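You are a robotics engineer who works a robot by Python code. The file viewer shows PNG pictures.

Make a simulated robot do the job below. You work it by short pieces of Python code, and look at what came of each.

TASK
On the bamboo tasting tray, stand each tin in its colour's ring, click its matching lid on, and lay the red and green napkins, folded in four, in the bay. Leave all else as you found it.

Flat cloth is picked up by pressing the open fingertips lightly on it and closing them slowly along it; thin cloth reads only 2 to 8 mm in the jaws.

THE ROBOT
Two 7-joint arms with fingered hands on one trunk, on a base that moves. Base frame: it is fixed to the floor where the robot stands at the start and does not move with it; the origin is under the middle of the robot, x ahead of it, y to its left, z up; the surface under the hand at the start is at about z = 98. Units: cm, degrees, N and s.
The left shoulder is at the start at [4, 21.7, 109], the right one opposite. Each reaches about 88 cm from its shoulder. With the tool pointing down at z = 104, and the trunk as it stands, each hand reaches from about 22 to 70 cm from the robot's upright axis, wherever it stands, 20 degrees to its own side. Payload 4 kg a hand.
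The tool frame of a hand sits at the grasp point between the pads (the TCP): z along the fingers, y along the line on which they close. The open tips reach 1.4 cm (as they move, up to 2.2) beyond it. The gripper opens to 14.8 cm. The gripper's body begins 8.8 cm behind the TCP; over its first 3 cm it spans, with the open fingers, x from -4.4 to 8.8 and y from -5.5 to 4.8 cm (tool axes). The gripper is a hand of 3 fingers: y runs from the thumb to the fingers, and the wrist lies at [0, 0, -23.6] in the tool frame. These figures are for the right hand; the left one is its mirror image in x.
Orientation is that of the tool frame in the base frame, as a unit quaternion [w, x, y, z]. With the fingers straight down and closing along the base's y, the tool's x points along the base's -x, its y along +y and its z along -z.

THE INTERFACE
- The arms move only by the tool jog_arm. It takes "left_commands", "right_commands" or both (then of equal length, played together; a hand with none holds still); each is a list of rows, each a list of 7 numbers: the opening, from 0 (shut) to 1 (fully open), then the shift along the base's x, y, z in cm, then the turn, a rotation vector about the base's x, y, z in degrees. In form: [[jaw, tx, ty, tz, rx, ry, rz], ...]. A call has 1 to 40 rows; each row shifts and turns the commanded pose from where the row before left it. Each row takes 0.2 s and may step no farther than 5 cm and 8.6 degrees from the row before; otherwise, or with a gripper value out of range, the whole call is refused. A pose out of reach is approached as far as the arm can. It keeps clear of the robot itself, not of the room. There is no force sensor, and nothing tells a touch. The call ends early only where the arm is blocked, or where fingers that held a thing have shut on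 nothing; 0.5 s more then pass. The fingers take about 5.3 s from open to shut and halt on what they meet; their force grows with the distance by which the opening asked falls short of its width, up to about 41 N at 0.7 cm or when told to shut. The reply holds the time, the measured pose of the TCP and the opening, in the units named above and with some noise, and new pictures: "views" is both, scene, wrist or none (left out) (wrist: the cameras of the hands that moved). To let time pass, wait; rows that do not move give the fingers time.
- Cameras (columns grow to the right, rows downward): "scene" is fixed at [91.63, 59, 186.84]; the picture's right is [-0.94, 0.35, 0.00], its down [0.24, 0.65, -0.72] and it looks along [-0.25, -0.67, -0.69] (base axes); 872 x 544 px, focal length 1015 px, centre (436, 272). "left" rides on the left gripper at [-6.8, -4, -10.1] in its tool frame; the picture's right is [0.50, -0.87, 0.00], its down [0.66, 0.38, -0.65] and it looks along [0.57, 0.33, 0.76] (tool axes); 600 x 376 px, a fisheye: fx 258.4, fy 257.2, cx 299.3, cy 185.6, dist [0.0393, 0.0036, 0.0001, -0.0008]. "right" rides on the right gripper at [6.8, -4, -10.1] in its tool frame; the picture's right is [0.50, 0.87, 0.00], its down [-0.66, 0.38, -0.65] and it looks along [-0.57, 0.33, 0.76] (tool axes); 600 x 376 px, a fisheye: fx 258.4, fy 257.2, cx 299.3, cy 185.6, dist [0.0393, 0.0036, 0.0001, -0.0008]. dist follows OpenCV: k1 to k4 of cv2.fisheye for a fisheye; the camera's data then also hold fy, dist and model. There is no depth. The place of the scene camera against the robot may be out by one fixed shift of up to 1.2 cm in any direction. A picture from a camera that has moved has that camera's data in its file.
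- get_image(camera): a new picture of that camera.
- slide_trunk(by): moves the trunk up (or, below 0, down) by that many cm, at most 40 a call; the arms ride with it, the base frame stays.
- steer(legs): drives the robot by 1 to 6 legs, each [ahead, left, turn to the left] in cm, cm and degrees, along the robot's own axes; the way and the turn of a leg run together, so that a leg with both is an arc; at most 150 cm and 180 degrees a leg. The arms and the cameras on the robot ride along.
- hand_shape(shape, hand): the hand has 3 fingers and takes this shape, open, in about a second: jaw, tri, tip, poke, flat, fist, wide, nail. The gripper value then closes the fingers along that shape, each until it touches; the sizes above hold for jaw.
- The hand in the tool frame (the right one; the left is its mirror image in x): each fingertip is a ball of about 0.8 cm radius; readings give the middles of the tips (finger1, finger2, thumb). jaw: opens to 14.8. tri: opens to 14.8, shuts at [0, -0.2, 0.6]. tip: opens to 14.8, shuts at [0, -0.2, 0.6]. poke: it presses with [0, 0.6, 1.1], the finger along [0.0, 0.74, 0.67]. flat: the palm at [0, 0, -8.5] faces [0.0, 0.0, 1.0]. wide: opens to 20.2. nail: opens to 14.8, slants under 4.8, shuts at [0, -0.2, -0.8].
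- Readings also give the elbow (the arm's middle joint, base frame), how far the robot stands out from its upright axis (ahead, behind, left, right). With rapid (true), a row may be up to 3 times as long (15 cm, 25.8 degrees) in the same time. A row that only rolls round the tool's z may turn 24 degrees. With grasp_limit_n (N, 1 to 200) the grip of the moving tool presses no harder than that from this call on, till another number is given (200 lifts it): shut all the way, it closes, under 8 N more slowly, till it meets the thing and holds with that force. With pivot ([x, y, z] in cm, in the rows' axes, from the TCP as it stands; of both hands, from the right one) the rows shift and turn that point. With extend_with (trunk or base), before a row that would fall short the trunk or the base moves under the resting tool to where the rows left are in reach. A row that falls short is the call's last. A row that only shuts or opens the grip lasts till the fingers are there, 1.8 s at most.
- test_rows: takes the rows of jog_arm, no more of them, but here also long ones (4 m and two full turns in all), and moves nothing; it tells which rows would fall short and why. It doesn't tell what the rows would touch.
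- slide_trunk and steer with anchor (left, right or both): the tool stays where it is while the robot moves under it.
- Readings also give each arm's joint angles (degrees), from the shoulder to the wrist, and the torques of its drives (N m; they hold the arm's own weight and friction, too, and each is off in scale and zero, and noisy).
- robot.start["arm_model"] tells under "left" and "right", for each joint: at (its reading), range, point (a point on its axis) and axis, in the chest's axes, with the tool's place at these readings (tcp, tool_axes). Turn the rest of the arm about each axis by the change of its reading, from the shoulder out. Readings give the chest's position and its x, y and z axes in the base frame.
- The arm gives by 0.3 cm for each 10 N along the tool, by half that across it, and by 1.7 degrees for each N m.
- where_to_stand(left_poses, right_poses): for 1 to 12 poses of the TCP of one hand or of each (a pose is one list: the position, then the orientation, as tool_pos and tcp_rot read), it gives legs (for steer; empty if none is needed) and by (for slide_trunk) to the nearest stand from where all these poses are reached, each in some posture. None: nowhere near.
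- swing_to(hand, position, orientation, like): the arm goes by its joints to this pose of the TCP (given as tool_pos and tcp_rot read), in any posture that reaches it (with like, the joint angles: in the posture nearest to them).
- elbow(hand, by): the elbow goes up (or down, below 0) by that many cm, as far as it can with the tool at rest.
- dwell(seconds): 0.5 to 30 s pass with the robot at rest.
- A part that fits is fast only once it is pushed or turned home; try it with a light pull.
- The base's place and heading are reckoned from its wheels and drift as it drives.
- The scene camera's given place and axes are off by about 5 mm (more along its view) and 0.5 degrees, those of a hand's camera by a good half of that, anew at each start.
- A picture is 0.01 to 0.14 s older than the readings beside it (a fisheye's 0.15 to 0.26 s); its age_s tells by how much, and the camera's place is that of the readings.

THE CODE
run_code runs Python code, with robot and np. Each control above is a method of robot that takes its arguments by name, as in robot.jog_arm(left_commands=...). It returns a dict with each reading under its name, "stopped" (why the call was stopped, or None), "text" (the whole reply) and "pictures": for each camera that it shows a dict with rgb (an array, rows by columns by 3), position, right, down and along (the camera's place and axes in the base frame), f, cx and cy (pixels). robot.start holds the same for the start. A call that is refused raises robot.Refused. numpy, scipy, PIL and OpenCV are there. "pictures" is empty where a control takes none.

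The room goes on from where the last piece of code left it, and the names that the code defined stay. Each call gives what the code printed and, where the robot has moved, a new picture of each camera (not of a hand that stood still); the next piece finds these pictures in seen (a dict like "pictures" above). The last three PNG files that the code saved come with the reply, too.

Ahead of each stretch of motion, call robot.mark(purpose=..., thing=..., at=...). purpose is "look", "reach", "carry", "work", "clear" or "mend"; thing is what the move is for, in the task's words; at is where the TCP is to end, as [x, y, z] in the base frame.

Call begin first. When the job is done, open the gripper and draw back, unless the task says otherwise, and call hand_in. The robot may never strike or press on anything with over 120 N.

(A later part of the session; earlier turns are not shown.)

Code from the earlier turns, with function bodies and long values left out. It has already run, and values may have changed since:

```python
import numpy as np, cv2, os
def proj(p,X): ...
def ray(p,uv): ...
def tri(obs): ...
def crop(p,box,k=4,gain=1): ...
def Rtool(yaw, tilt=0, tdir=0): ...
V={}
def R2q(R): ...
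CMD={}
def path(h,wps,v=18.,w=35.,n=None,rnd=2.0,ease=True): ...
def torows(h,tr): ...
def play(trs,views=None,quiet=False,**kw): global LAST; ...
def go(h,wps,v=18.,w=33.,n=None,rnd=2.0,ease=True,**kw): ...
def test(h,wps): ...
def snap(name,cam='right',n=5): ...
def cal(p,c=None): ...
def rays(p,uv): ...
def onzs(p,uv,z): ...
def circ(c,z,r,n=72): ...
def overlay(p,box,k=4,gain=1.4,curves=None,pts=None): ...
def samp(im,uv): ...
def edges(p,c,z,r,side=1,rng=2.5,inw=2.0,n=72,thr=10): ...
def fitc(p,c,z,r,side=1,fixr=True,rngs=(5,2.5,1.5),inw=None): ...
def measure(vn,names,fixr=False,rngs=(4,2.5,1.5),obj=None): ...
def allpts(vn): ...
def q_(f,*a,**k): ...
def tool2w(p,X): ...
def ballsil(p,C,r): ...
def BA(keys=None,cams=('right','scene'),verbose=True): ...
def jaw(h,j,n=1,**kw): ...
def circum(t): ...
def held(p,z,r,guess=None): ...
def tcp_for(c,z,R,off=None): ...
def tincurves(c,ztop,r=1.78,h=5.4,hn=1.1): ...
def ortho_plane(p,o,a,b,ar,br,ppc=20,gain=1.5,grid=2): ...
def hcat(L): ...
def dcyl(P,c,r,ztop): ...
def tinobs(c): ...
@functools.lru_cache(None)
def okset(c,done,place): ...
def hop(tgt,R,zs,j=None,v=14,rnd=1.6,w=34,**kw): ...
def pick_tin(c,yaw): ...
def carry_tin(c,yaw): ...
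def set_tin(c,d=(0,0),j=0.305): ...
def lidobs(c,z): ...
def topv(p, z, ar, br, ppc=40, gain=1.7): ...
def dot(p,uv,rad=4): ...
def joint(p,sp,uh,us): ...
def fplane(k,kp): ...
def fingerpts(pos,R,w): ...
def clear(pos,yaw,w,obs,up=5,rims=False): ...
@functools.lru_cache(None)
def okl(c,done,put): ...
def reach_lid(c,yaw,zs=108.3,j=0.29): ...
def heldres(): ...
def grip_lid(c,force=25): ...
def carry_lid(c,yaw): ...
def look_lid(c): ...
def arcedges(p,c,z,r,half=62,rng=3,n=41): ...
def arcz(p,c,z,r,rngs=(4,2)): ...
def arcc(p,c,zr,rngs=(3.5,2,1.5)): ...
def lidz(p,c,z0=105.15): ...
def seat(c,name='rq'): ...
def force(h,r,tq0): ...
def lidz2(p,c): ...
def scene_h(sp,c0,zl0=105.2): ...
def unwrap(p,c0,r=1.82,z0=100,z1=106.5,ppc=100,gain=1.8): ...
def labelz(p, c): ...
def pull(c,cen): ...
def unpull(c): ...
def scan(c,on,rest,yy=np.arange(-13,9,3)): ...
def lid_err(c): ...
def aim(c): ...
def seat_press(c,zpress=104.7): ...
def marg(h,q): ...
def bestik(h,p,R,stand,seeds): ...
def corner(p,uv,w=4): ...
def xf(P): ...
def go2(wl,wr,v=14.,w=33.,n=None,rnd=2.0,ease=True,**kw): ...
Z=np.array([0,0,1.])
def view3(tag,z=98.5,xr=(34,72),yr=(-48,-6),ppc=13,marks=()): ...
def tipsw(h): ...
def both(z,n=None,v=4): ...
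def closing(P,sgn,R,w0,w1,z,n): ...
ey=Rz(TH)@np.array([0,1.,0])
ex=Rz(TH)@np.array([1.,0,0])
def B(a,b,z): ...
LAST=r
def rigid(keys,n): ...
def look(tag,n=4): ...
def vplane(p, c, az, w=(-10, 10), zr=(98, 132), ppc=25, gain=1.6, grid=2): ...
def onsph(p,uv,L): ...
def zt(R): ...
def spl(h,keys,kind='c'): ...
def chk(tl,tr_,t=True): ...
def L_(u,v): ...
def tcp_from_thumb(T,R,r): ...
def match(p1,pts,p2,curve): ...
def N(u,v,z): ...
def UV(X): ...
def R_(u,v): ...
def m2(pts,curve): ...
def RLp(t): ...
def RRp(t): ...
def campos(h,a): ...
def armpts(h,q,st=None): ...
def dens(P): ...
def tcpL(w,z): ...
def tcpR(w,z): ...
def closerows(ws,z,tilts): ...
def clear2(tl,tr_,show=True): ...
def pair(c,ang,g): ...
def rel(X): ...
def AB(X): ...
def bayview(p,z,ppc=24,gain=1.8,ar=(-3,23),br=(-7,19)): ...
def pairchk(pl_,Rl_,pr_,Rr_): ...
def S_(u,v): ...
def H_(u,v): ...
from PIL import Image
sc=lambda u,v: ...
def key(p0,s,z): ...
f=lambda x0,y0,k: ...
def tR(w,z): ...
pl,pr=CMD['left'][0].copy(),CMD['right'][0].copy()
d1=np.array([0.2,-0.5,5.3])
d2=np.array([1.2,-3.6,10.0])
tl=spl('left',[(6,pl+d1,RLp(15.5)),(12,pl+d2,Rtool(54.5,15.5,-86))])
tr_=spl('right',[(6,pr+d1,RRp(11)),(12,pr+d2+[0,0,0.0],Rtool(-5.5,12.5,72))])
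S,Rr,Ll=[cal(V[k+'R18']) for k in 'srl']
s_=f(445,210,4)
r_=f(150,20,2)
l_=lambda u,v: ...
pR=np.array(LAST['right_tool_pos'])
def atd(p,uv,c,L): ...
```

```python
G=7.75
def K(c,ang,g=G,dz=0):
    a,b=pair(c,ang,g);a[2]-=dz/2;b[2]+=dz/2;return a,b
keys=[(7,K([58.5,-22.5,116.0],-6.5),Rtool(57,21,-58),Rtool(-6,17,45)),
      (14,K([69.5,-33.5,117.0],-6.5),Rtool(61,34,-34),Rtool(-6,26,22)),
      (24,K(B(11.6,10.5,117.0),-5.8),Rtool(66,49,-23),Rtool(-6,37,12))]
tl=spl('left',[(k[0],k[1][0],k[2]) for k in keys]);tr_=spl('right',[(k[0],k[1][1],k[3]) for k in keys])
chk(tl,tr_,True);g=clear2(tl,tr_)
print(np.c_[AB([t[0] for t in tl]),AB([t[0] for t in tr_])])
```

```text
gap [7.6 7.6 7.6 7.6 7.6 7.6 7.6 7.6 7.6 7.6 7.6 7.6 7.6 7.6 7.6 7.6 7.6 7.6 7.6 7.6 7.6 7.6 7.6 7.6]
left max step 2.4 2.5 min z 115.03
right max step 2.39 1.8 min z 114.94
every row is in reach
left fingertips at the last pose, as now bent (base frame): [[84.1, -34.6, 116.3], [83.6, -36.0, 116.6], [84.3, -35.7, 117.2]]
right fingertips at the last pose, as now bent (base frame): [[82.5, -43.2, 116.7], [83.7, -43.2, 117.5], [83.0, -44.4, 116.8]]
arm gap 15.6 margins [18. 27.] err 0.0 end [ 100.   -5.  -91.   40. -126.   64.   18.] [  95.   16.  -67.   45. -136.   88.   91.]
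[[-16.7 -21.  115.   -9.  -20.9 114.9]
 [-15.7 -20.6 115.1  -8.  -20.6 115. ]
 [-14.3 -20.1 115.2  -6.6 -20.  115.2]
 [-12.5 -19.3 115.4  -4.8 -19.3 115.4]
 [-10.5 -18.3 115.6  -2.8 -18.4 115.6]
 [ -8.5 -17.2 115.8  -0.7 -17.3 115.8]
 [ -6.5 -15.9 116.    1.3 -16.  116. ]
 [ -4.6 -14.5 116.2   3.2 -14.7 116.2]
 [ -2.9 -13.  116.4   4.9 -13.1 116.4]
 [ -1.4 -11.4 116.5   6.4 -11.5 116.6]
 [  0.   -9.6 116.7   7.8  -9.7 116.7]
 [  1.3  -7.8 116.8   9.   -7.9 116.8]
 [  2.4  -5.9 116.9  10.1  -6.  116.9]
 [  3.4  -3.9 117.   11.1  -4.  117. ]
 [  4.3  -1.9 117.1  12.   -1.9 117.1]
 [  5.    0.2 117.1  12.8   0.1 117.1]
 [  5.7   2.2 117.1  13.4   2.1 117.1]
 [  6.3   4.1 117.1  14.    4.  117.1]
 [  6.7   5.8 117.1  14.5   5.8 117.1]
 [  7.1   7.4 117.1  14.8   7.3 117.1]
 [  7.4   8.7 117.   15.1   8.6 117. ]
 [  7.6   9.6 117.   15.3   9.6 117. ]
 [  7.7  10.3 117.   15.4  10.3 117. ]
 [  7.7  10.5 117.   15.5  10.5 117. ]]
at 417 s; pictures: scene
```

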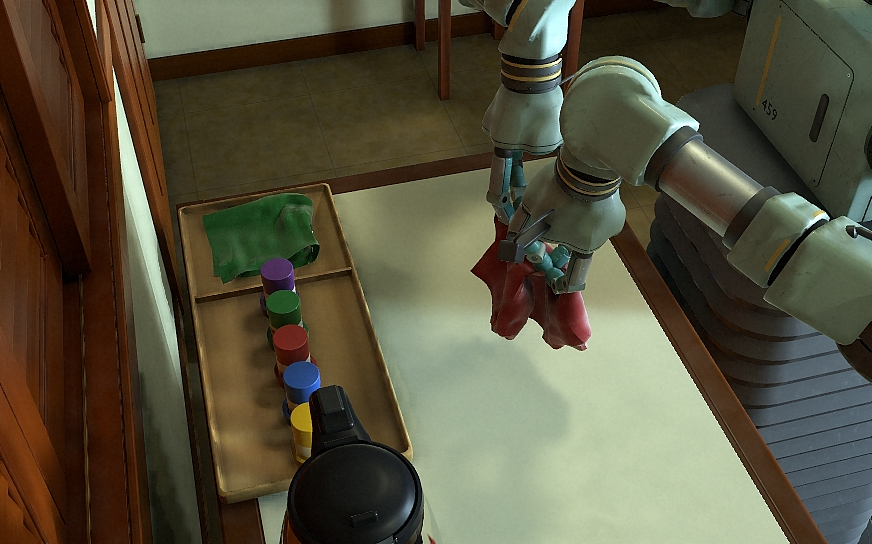

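```python
keys=[(7,K([57.3,-24.0,116.0],-6.5),Rtool(57,20,-60),Rtool(-6,16,47)),
      (15,K([68.0,-36.3,117.1],-6.5),Rtool(61,33,-35),Rtool(-6,25,22)),
      (26,K(B(11.6,10.3,117.0),-5.8),Rtool(66,49,-23),Rtool(-6,37,12))]
tl=spl('left',[(k[0],k[1][0],k[2]) for k in keys]);tr_=spl('right',[(k[0],k[1][1],k[3]) for k in keys])
chk(tl,tr_,False);g=clear2(tl,tr_)
T=robot.test_rows(left_commands=torows('left',tl),right_commands=torows('right',tr_))['text'];print(T)
print(AB([t[0] for t in tl])[10::2])
if g>13.5 and 'short' not in T:
    robot.mark(purpose='carry',thing='red napkin, folded in four, to the bay',at=list(np.round(tr_[-1][0],1)))
    play({'left':tl,'right':tr_})
    look('R19')
    hcat([crop(V['rR19'],(130,0,480,300),2,1.9),crop(V['lR19'],(130,0,480,300),2,1.9)]).save('/tmp/b.png')
    crop(V['sR19'],(130,60,370,300),4,1.9).save('/tmp/a.png')
```

```text
gap [7.6 7.6 7.6 7.6 7.6 7.6 7.6 7.6 7.6 7.6 7.6 7.6 7.6 7.6 7.6 7.6 7.6 7.6 7.6 7.6 7.6 7.6 7.6 7.6 7.6 7.6]
left max step 2.55 2.3 min z 115.03
right max step 2.54 1.7 min z 114.94
arm gap 15.6 margins [18. 27.] err 0.0 end [ 101.   -5.  -91.   42. -126.   64.   19.] [  95.   17.  -67.   46. -136.   89.   92.]
every row is in reach
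left fingertips at the last pose, as now bent (base frame): [[83.9, -34.6, 116.3], [83.4, -36.0, 116.5], [84.1, -35.7, 117.1]]
right fingertips at the last pose, as now bent (base frame): [[82.3, -43.2, 116.7], [83.5, -43.2, 117.5], [82.8, -44.4, 116.8]]
[[  2.3 -11.8 116.7]
 [  4.7  -8.7 116.9]
 [  6.3  -5.1 117.1]
 [  7.3  -1.3 117.2]
 [  7.8   2.5 117.2]
 [  7.9   6.  117.1]
 [  7.9   8.6 117.1]
 [  7.7  10.1 117. ]]
t 423.8 left pos [83.64, -35.44, 116.78] err [ 0.02 -0.03 -0.22] rot [ 0.13  0.22 -0.  ] w 1.12 q [ 102   -5  -92   43 -125   64   20] tq [22.59, 4.83, 2.89, -1.73, -0.71, -0.34, 0.02]
t 423.8 right pos [82.84, -43.49, 117.04] err [ 0.   -0.37  0.04] rot [-0.14  0.2   0.05] w 1.85 q [  96   18  -67   48 -136   90   92] tq [21.01, 1.24, 4.31, 0.18, -0.26, -0.36, -0.14]
at 424 s; pictures: scene, right, left, b.png, a.png
```

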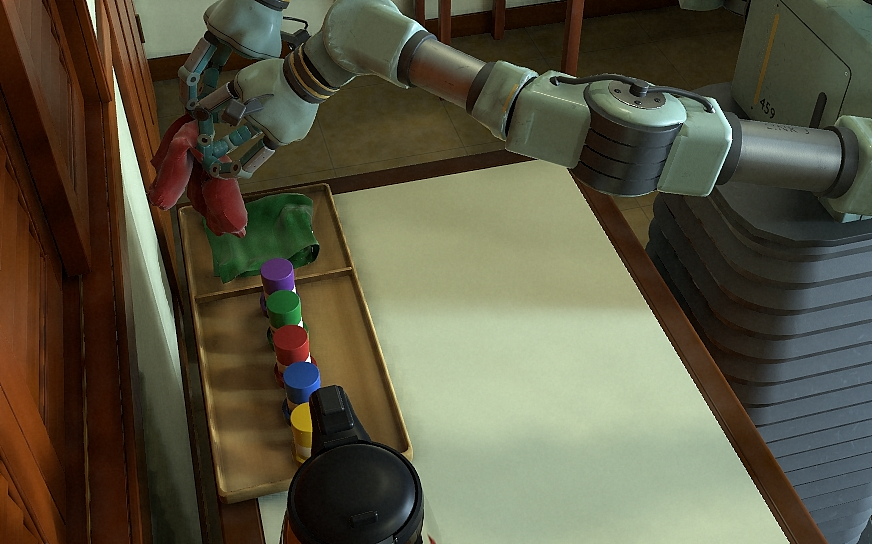

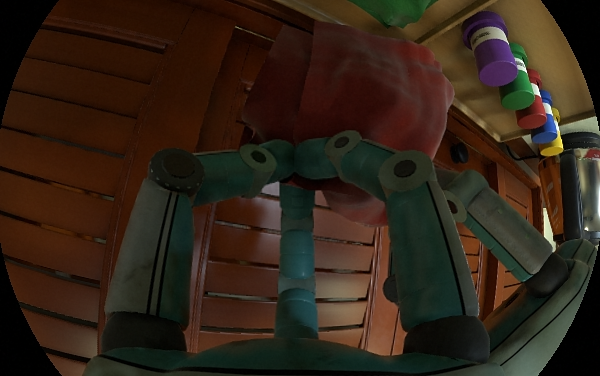

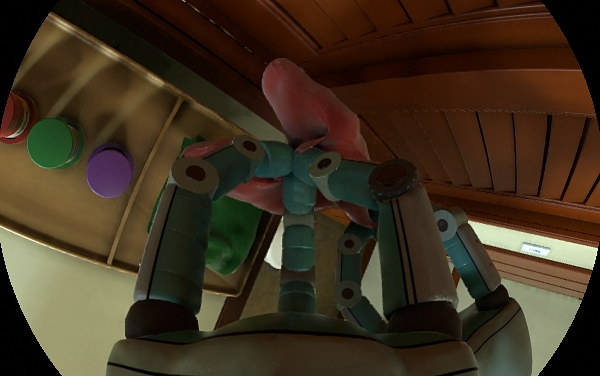

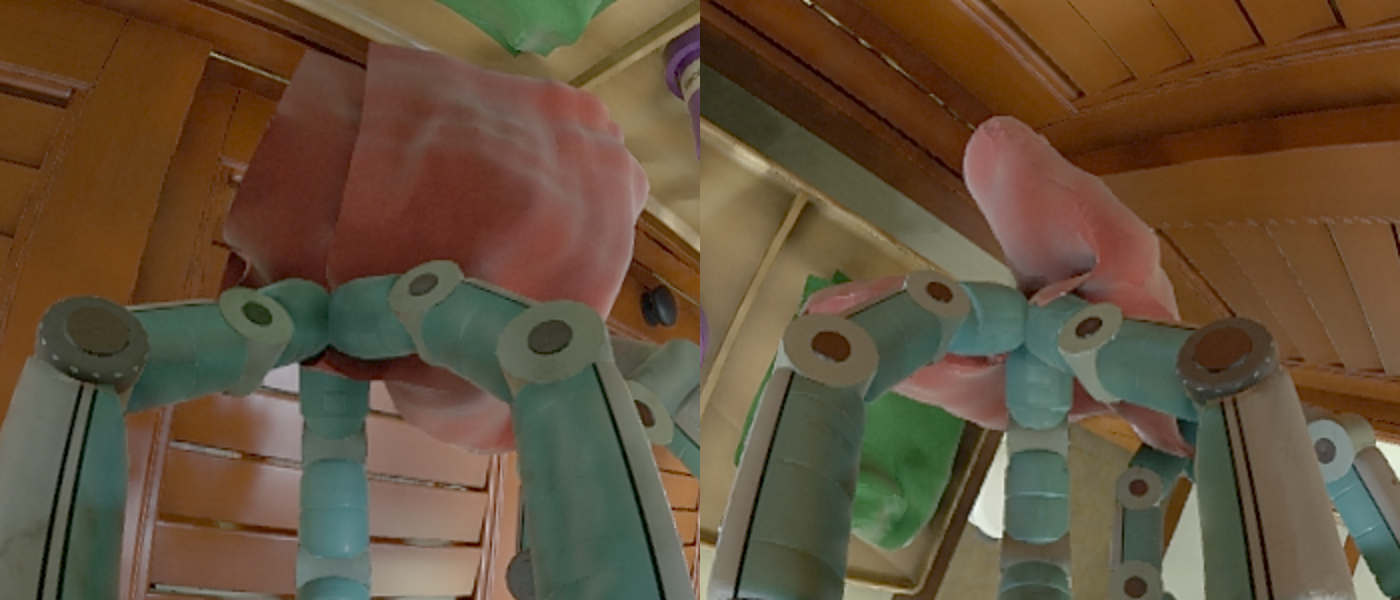

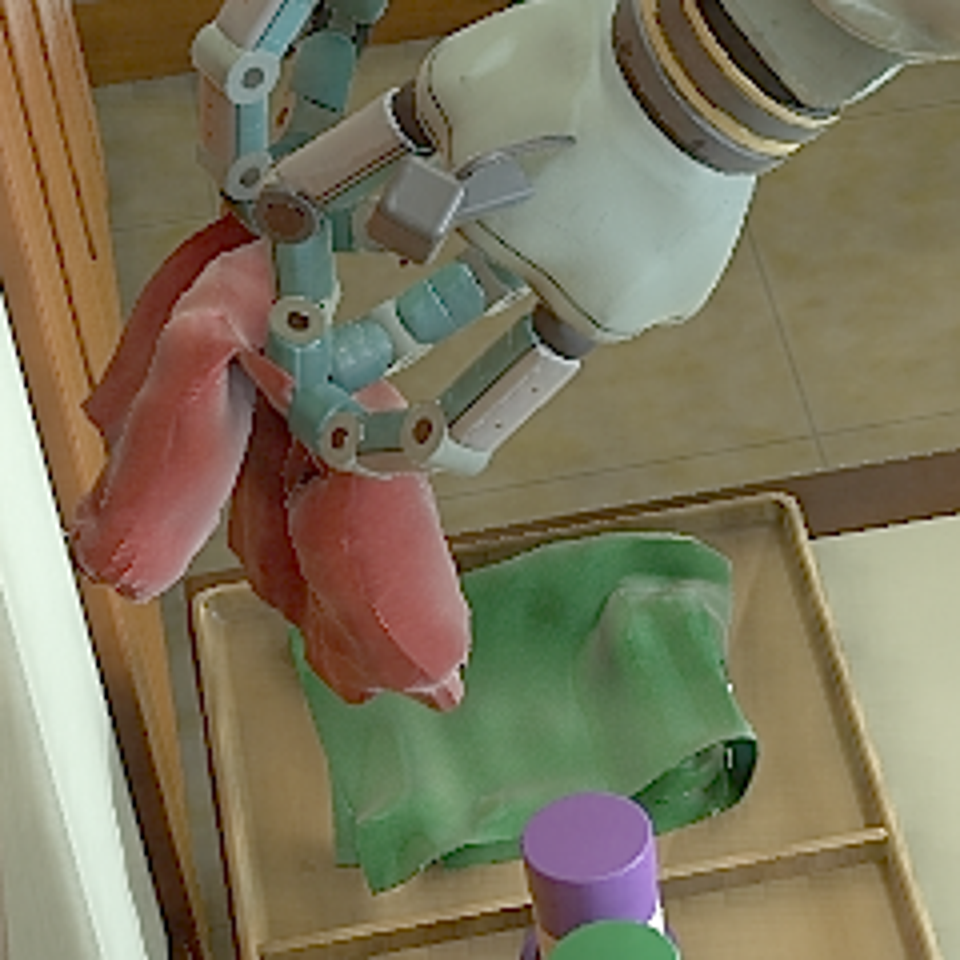

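```python
S,Rr,Ll=[cal(V[k+'R19']) for k in 'srl']
s_=f(130,60,4);r_=f(130,0,2);l_=lambda u,v:f(130,0,2)(u-700,v)
pR=np.array(LAST['right_tool_pos']);pL=np.array(LAST['left_tool_pos']);print(AB([pL,pR]))
def T_(n,o):
    X,e=tri(o);print(n,AB(X)[0],np.round(e[0],2),'dL',np.linalg.norm(X-pL).round(1),'dR',np.linalg.norm(X-pR).round(1))
T_('far crease',[(S,s_(125,598)),(Ll,l_(975,130))])
T_('far crease2',[(S,s_(72,540)),(Ll,l_(1000,117))])
T_('far open',[(S,s_(83,405)),(Rr,r_(222,235))])
T_('near inner open',[(S,s_(228,543)),(Rr,r_(305,50))])
T_('near outer open',[(S,s_(255,585)),(Rr,r_(371,42))])
T_('near crease',[(S,s_(450,712)),(Rr,r_(622,140))])
T_('near crease L',[(S,s_(450,712)),(Ll,l_(806,305))])
T_('near b',[(S,s_(355,703)),(Rr,r_(575,85))])
for n,uv,L in (('near inner open',(305,50),13.0),('near outer open',(371,42),12.8)):
    print(n,AB([atd(Rr,r_(*uv),pR,L+e) for e in (-1,0,1)]))
print('far open',AB([atd(S,s_(83,405),pR,L) for L in (10,11,12)]))
crop(V['rR19'],(220,0,470,200),4,2.3).save('/tmp/a.png')
```

```text
[[  7.8  10.3 116.8]
 [ 15.8  10.3 117. ]]
far crease [  5.6  17.  111.9] 0.1 dL 8.6 dR 13.3
far crease2 [  5.9  17.7 113.3] 0.69 dL 8.3 dR 12.9
far open [ 17.4  18.1 110.9] 0.73 dL 13.7 dR 10.0
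near inner open [ 17.2  14.5 104.1] 0.06 dL 16.4 dR 13.7
near outer open [ 15.1  13.5 103.6] 0.51 dL 15.4 dR 13.9
near crease [  5.2   8.6 106. ] 0.16 dL 11.2 dR 15.4
near crease L [  4.7   9.2 106.6] 0.4 dL 10.7 dR 15.3
near b [  7.6  10.3 104.2] 1.32 dL 12.5 dR 15.2
near inner open [[ 17.5  13.1 105.5]
 [ 17.3  13.9 104.6]
 [ 17.1  14.7 103.8]]
near outer open [[ 15.6  11.5 105.3]
 [ 15.3  12.2 104.4]
 [ 15.   12.9 103.5]]
far open [[ 16.9  17.8 110.5]
 [ 18.3  17.9 109.4]
 [ 19.5  18.  108.6]]
at 424 s; pictures: a.png
```

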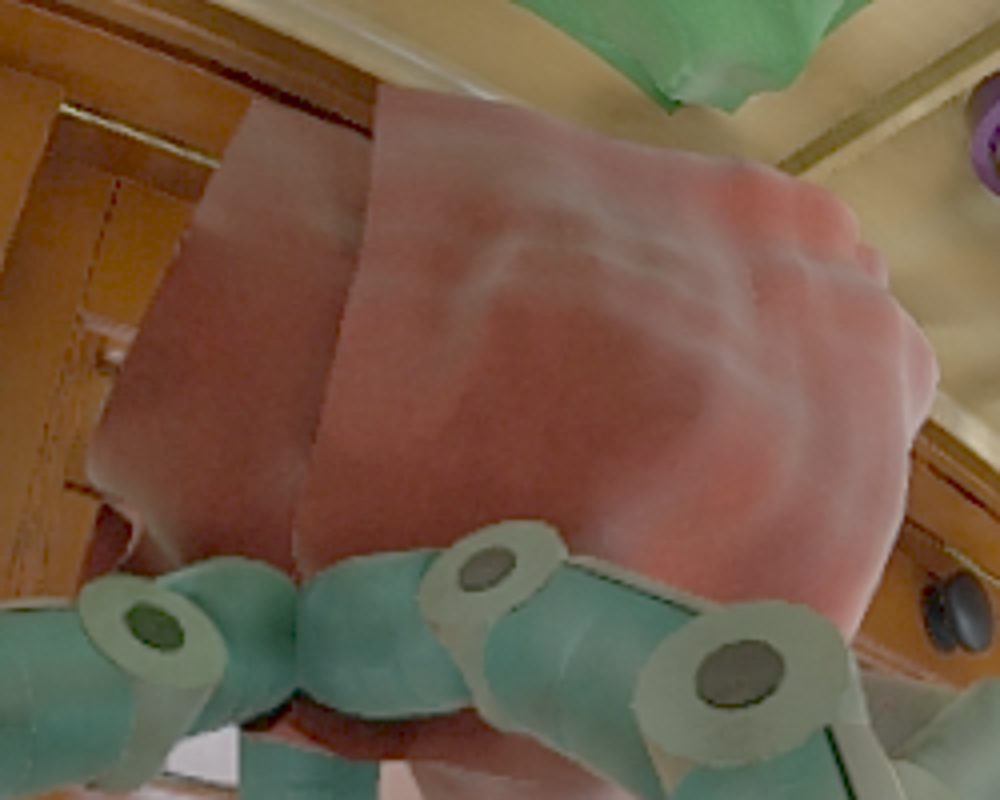

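```python
def LR(bl,zl,br,zr,al=7.8,g=7.72):
    da=np.sqrt(g*g-(bl-br)**2-(zl-zr)**2);return B(al,bl,zl),B(al+da,br,zr)
keys=[(6,LR(12.5,113.4,11.2,113.7),Rtool(62,51,-26),Rtool(-11,38,9)),
      (9,LR(11.9,111.6,10.4,112.0),Rtool(61,50,-27),Rtool(-12,37,9)),
      (13,LR(9.5,109.8,8.3,110.1),Rtool(62,47,-27),Rtool(-11,34,11)),
      (17,LR(6.8,107.9,6.1,108.0),Rtool(64,43,-27),Rtool(-9,30,14)),
      (23,LR(4.1,105.3,3.8,105.3),Rtool(65,38,-28),Rtool(-7,26,19))]
tl=spl('left',[(k[0],k[1][0],k[2]) for k in keys]);tr_=spl('right',[(k[0],k[1][1],k[3]) for k in keys])
chk(tl,tr_,False);g=clear2(tl,tr_)
T=robot.test_rows(left_commands=torows('left',tl),right_commands=torows('right',tr_))['text'];print(T)
print(np.c_[AB([t[0] for t in tl]),AB([t[0] for t in tr_])][::2])
if g>13.5 and 'short' not in T:
    robot.mark(purpose='carry',thing='red napkin, laid on the green one in the bay',at=list(np.round(tr_[-1][0],1)))
    play({'left':tl,'right':tr_})
    look('R20')
    hcat([crop(V['rR20'],(130,0,480,300),2,1.9),crop(V['lR20'],(130,0,480,300),2,1.9)]).save('/tmp/b.png')
    crop(V['sR20'],(160,130,380,320),5,1.9).save('/tmp/a.png')
    hcat([bayview(cal(V['sR20']),101.2),bayview(cal(V['lR20']),101.2)]).save('/tmp/c.png')
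```

```text
gap [7.6 7.6 7.6 7.6 7.6 7.6 7.6 7.6 7.6 7.6 7.6 7.6 7.6 7.6 7.6 7.6 7.6 7.6 7.6 7.6 7.6 7.6 7.6]
left max step 0.92 1.2 min z 105.3
right max step 0.83 1.2 min z 105.3
arm gap 15.6 margins [16. 24.] err 0.0 end [  94.    1.  -96.   59. -127.   68.   28.] [  85.   24.  -70.   64. -136.   94.  100.]
every row is in reach
left fingertips at the last pose, as now bent (base frame): [[77.6, -34.0, 104.6], [77.2, -35.4, 104.9], [78.0, -35.1, 105.4]]
right fingertips at the last pose, as now bent (base frame): [[75.8, -42.6, 105.1], [77.1, -42.5, 105.6], [76.3, -43.6, 105.1]]
[[  7.7  10.4 116.8  15.5  10.4 116.8]
 [  7.8  11.3 115.7  15.5  10.8 115.9]
 [  7.8  12.2 114.2  15.4  11.2 114.4]
 [  7.8  12.5 112.7  15.4  11.1 113.1]
 [  7.8  11.9 111.6  15.4  10.4 112. ]
 [  7.8  10.8 110.7  15.4   9.4 111. ]
 [  7.8   9.5 109.8  15.4   8.3 110.1]
 [  7.8   8.2 108.9  15.5   7.2 109.1]
 [  7.8   6.8 107.9  15.5   6.1 108. ]
 [  7.8   5.5 106.7  15.5   5.  106.8]
 [  7.8   4.5 105.7  15.5   4.1 105.7]
 [  7.8   4.1 105.3  15.5   3.8 105.3]]
t 429.0 left pos [77.41, -34.81, 105.13] err [-0.03  0.05 -0.17] rot [ 0.12 -0.22  0.27] w 1.12 q [  95    2  -96   61 -128   68   30] tq [21.84, 3.58, 3.94, -0.99, -0.69, -0.25, 0.03]
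t 429.0 right pos [76.28, -42.84, 105.29] err [-0.08 -0.34 -0.01] rot [ 0.26  0.08 -0.12] w 1.85 q [  86   26  -70   66 -136   94  101] tq [19.45, 2.34, 5.72, 0.36, -0.24, -0.21, -0.05]
at 429 s; pictures: scene, right, left, b.png, a.png, c.png
```

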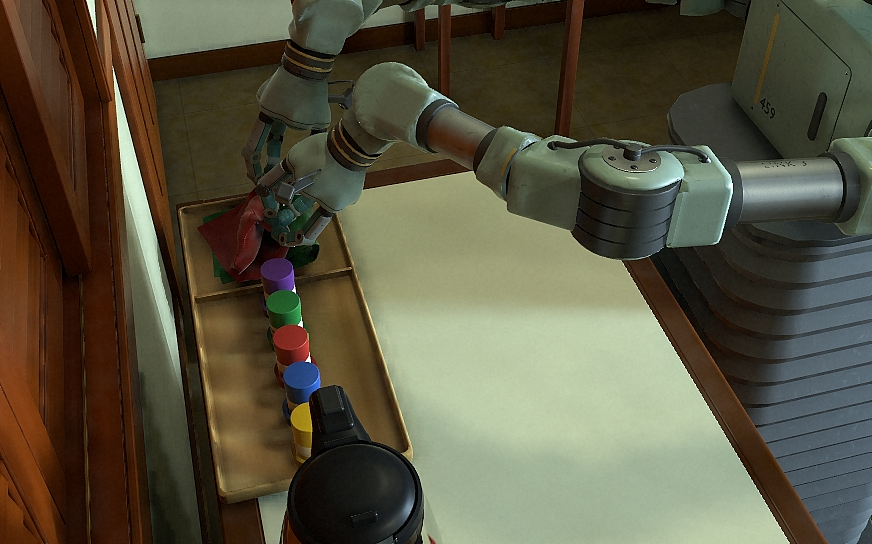

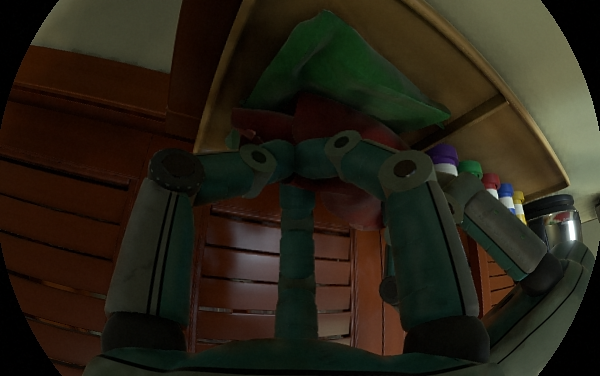

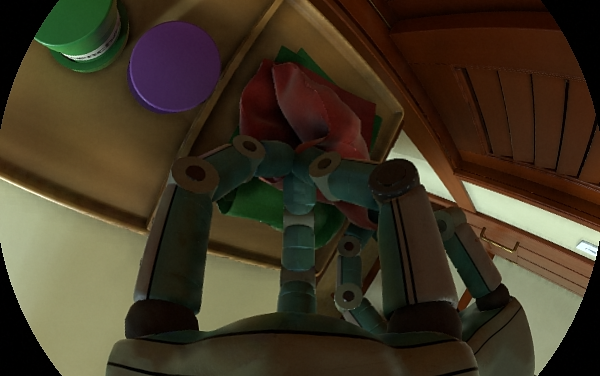

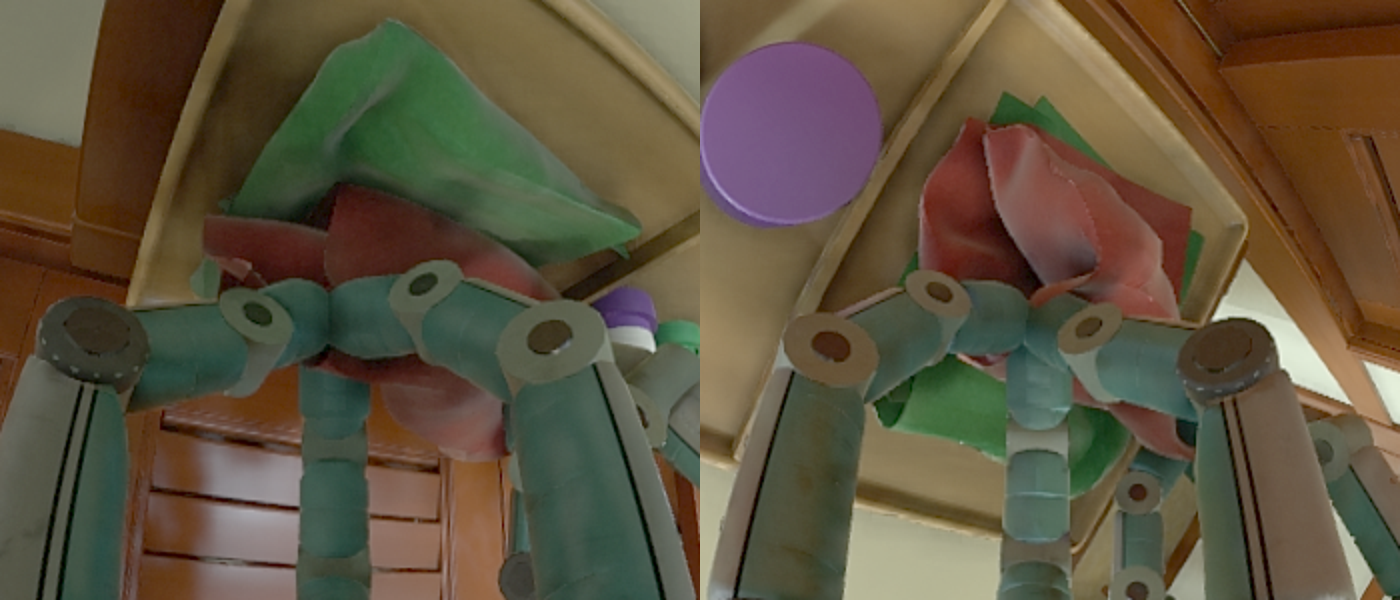

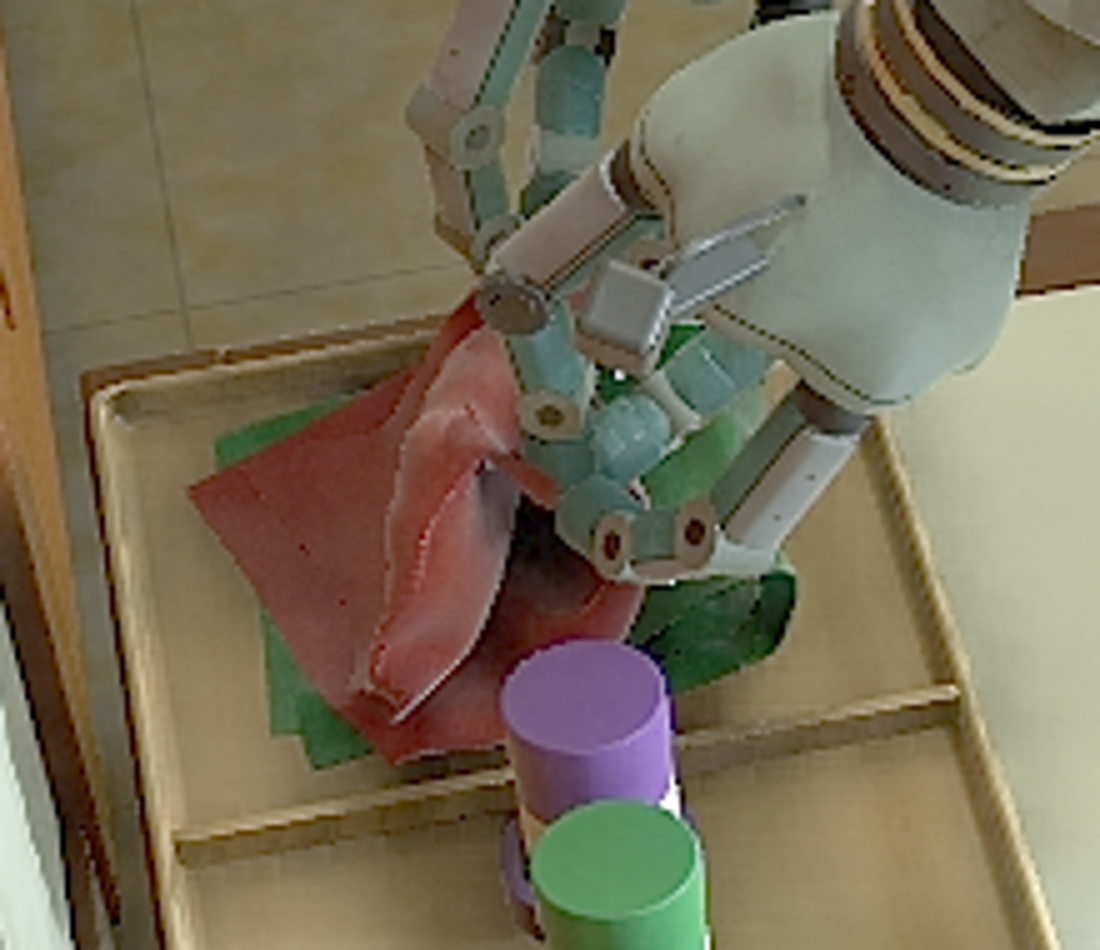

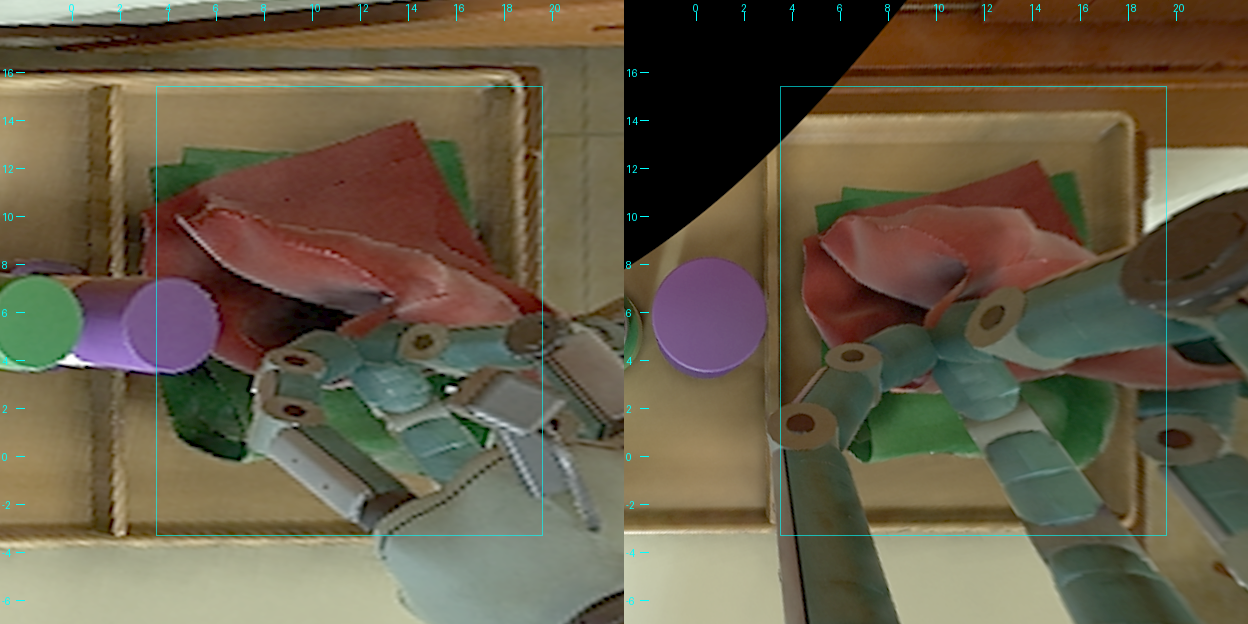

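```python
snap('sR20','scene',12);snap('lR20','left',10)
crop(V['sR20'],(190,180,300,295),9,2.2).save('/tmp/a.png')
crop(V['lR20'],(225,35,405,185),6,2.2).save('/tmp/b.png')
S,Rr,Ll=[cal(V[k+'R20']) for k in 'srl']
s_=f(160,130,5);l_=lambda u,v:f(130,0,2)(u-700,v)
pR=np.array(LAST['right_tool_pos']);pL=np.array(LAST['left_tool_pos']);print(AB([pL,pR]))
T_('corner',[(S,s_(188,490)),(Ll,l_(1191,208))])
T_('green corner',[(S,s_(216,440)),(Ll,l_(1204,236))])
T_('crease end low',[(S,s_(395,765)),(Ll,l_(968,118))])
T_('crease end top',[(S,s_(395,720)),(Ll,l_(987,128))])
```

```text
[[  7.8   4.1 105.1]
 [ 15.9   3.7 105.3]]
corner [17.  14.1 98.6] 0.15 dL 15.1 dR 12.4
green corner [18.  13.2 99.2] 0.15 dL 14.9 dR 11.4
crease end low [ 5.3 10.1 98.8] 0.12 dL 9.1 dR 13.9
crease end top [ 5.7  9.8 99.8] 0.16 dL 8.1 dR 13.0
at 429 s; pictures: a.png, b.png
```

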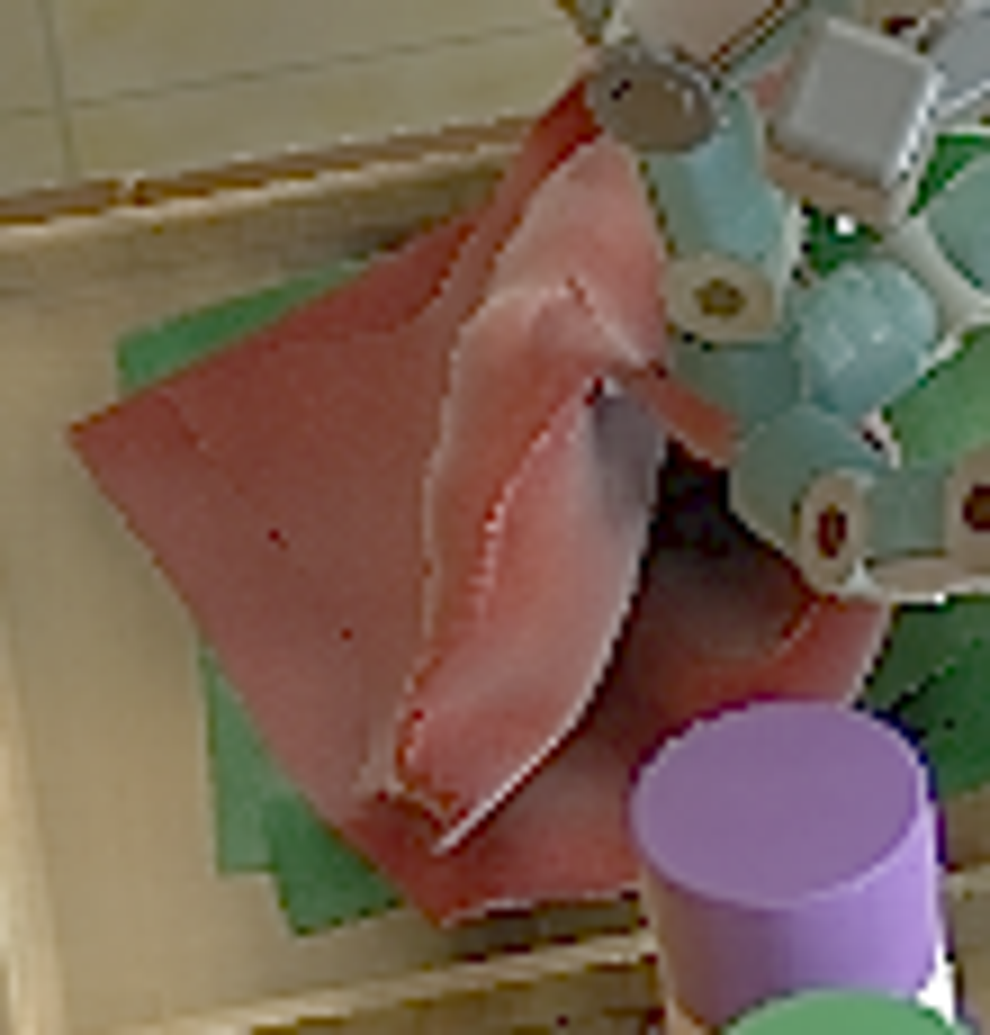

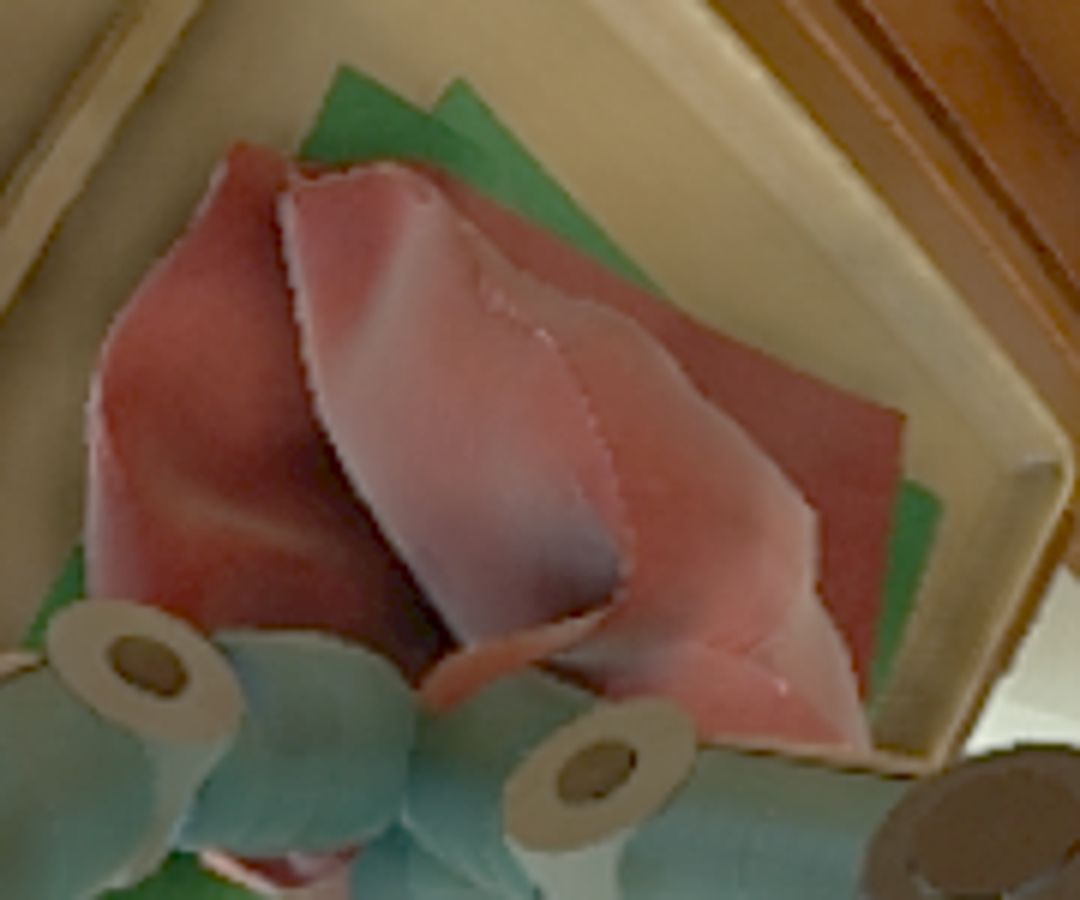

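```python
a,b=LR(1.6,103.9,2.1,103.8,al=7.7)
tl=spl('left',[(6,a,Rtool(64,34,-30))]);tr_=spl('right',[(6,b,Rtool(-3,24,24))])
chk(tl,tr_,False);g=clear2(tl,tr_)
T=robot.test_rows(left_commands=torows('left',tl),right_commands=torows('right',tr_))['text'];print(T)
assert g>13.5 and 'short' not in T
robot.mark(purpose='carry',thing='red napkin, laid on the green one in the bay',at=list(np.round(b,1)))
play({'left':tl,'right':tr_})
look('R21',3)
pl=CMD['left'][0]-2.8*ex+5.5*Z+0.7*ey;pr=CMD['right'][0]-2.3*ex+5.5*Z-0.7*ey
robot.mark(purpose='clear',thing='red napkin',at=list(np.round(pr,1)))
play({h:[(CMD[h][0],CMD[h][1],j/14.8)] for h,j in (('left',3.0),('right',3.5))})
play({'left':spl('left',[(6,pl,None,3.5/14.8)]),'right':spl('right',[(6,pr,None,3.9/14.8)])})
look('R22',8)
hcat([crop(V['sR21'],(170,150,370,310),3,2.0),crop(V['sR22'],(170,150,370,310),3,2.0)]).save('/tmp/a.png')
hcat([crop(V['rR22'],(130,0,480,300),2,1.9),crop(V['lR22'],(130,0,480,300),2,1.9)]).save('/tmp/b.png')
```

```text
gap [7.6 7.6 7.6 7.6 7.6 7.6]
left max step 0.69 1.0 min z 103.9
right max step 0.55 1.1 min z 103.8
arm gap 15.7 margins [24. 29.] err 0.0 end [  95.    3.  -97.   64. -125.   71.   28.] [  84.   26.  -71.   67. -134.   95.   98.]
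every row is in reach
left fingertips at the last pose, as now bent (base frame): [[75.2, -33.6, 103.2], [74.7, -35.1, 103.5], [75.5, -34.8, 103.9]]
right fingertips at the last pose, as now bent (base frame): [[74.1, -42.3, 103.6], [75.4, -42.2, 104.1], [74.7, -43.4, 103.6]]
t 431.5 left pos [74.98, -34.56, 103.74] err [ 0.01 -0.06 -0.16] rot [ 0.23 -0.2   0.18] w 1.12 q [  95    3  -97   65 -126   71   29] tq [21.87, 0.96, 4.39, -0.93, -0.36, -0.4, -0.05]
t 431.5 right pos [74.64, -42.57, 103.86] err [-0.04 -0.35  0.06] rot [ 0.07  0.3  -0.01] w 1.82 q [  85   27  -71   68 -134   96   98] tq [19.79, 0.61, 5.77, 0.2, 0.11, -0.25, -0.14]
t 432.9 left pos [74.98, -34.57, 103.75] err [ 0.01 -0.07 -0.15] rot [ 0.23 -0.2   0.18] w 3.01 q [  95    3  -97   65 -126   71   29] tq [21.73, 0.84, 4.26, -0.62, -0.4, -0.41, -0.04]
t 432.9 right pos [74.65, -42.58, 103.87] err [-0.03 -0.36  0.07] rot [ 0.07  0.3  -0.01] w 2.83 q [  85   27  -71   68 -134   96   98] tq [19.26, 1.08, 5.83, 0.65, 0.09, -0.24, -0.1]
t 434.9 left pos [72.26, -33.54, 109.25] err [ 0.01 -0.01 -0.15] rot [ 0.23 -0.2   0.18] w 3.29 q [ 101    6  -96   74 -125   76   32] tq [21.67, 2.43, 4.58, -0.65, -0.42, -0.41, 0.01]
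t 434.9 right pos [72.29, -43.1, 109.31] err [-0.04 -0.42  0.01] rot [ 0.07  0.3  -0.01] w 3.95 q [  90   30  -72   74 -132  102   98] tq [19.2, 0.09, 5.91, -0.13, 0.16, -0.17, -0.14]
at 435 s; pictures: scene, right, left, a.png, b.png
```

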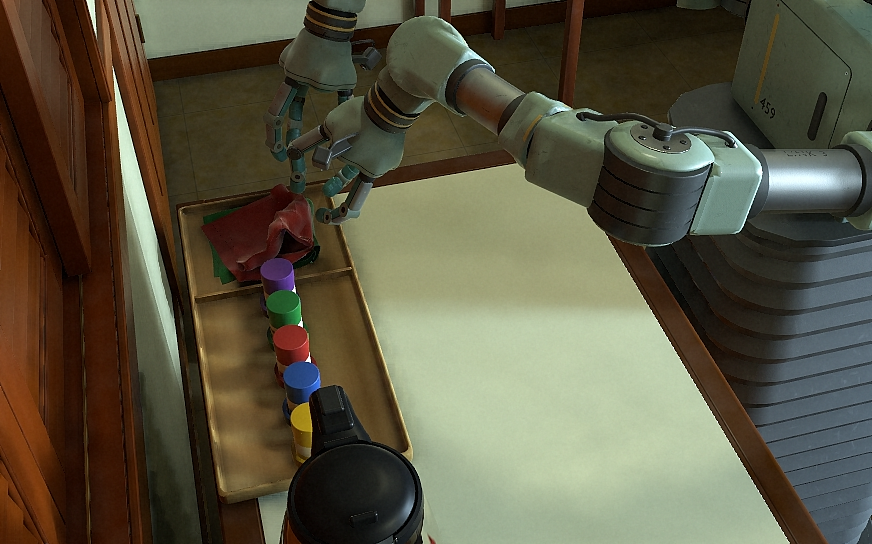

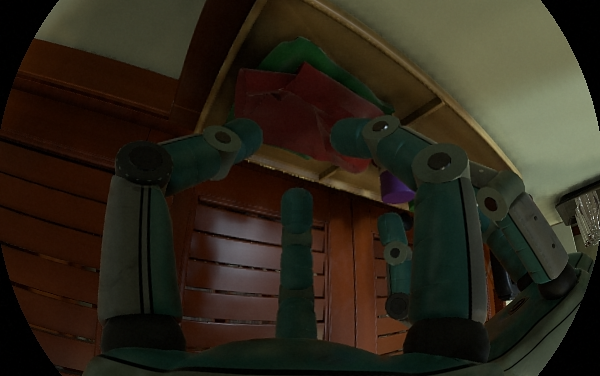

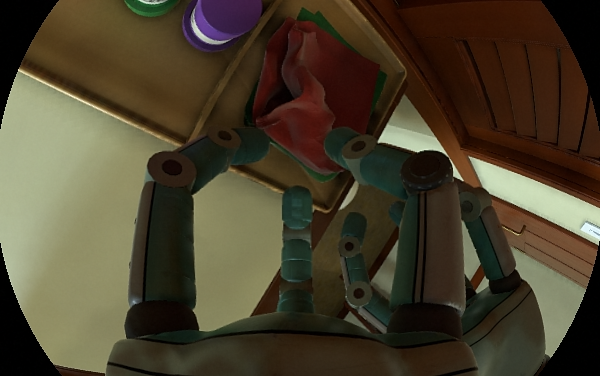

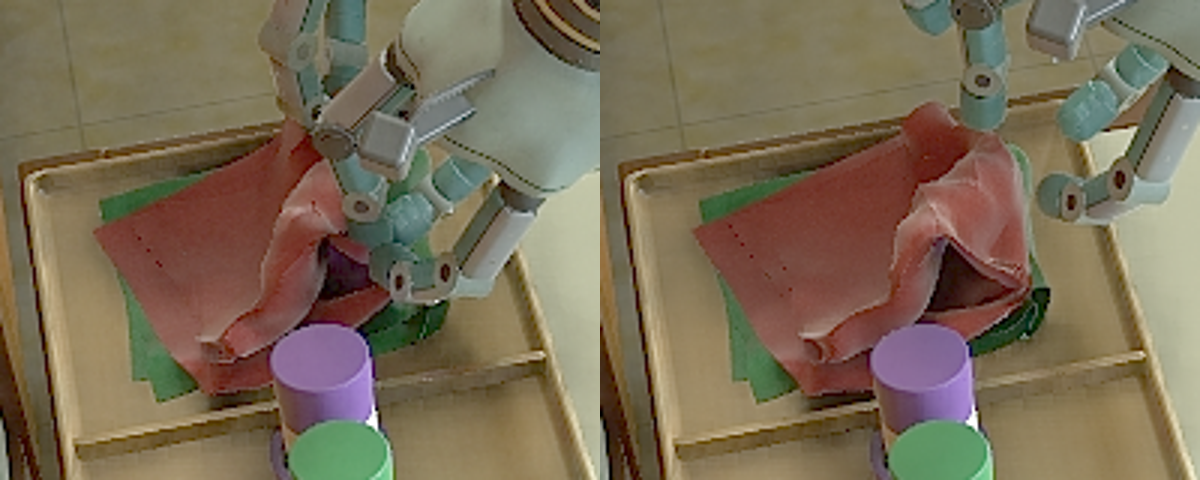

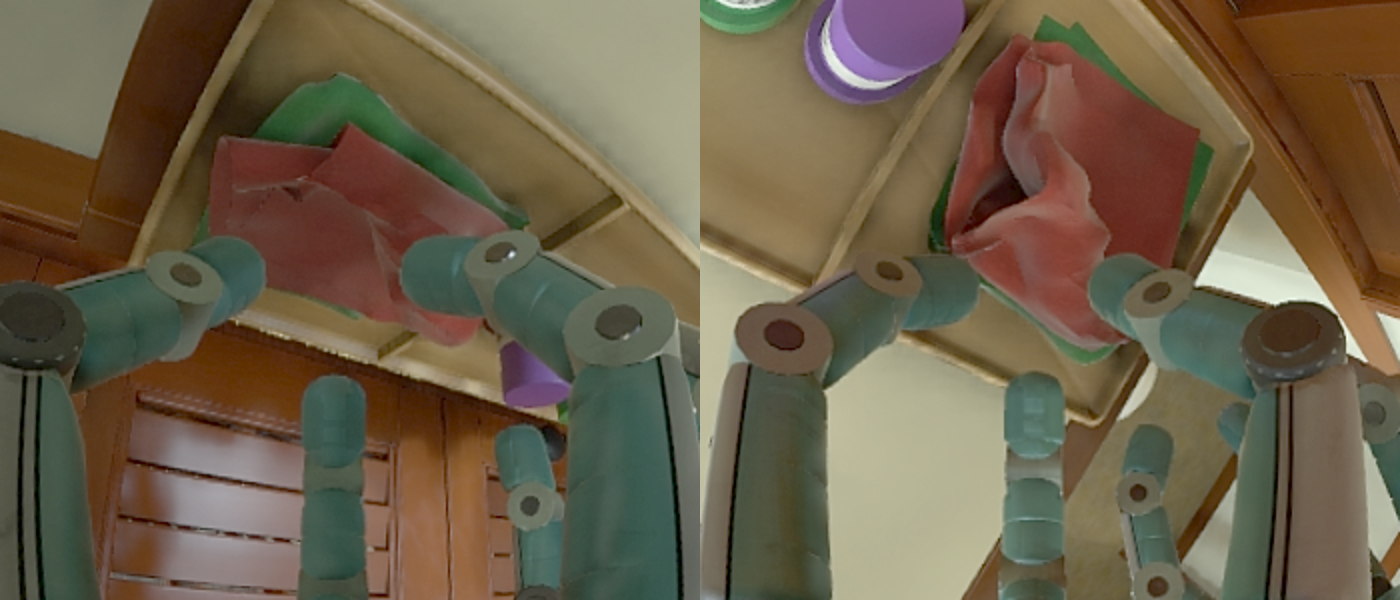

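```python
S,Rr,Ll=[cal(V[k+'R22']) for k in 'srl']
crop(V['sR22'],(195,175,330,295),8,2.2).save('/tmp/a.png')
crop(V['lR22'],(235,0,400,190),6,2.2).save('/tmp/b.png')
hcat([bayview(S,100),bayview(Ll,100)]).save('/tmp/c.png')
```

```text
at 435 s; pictures: a.png, b.png, c.png
```

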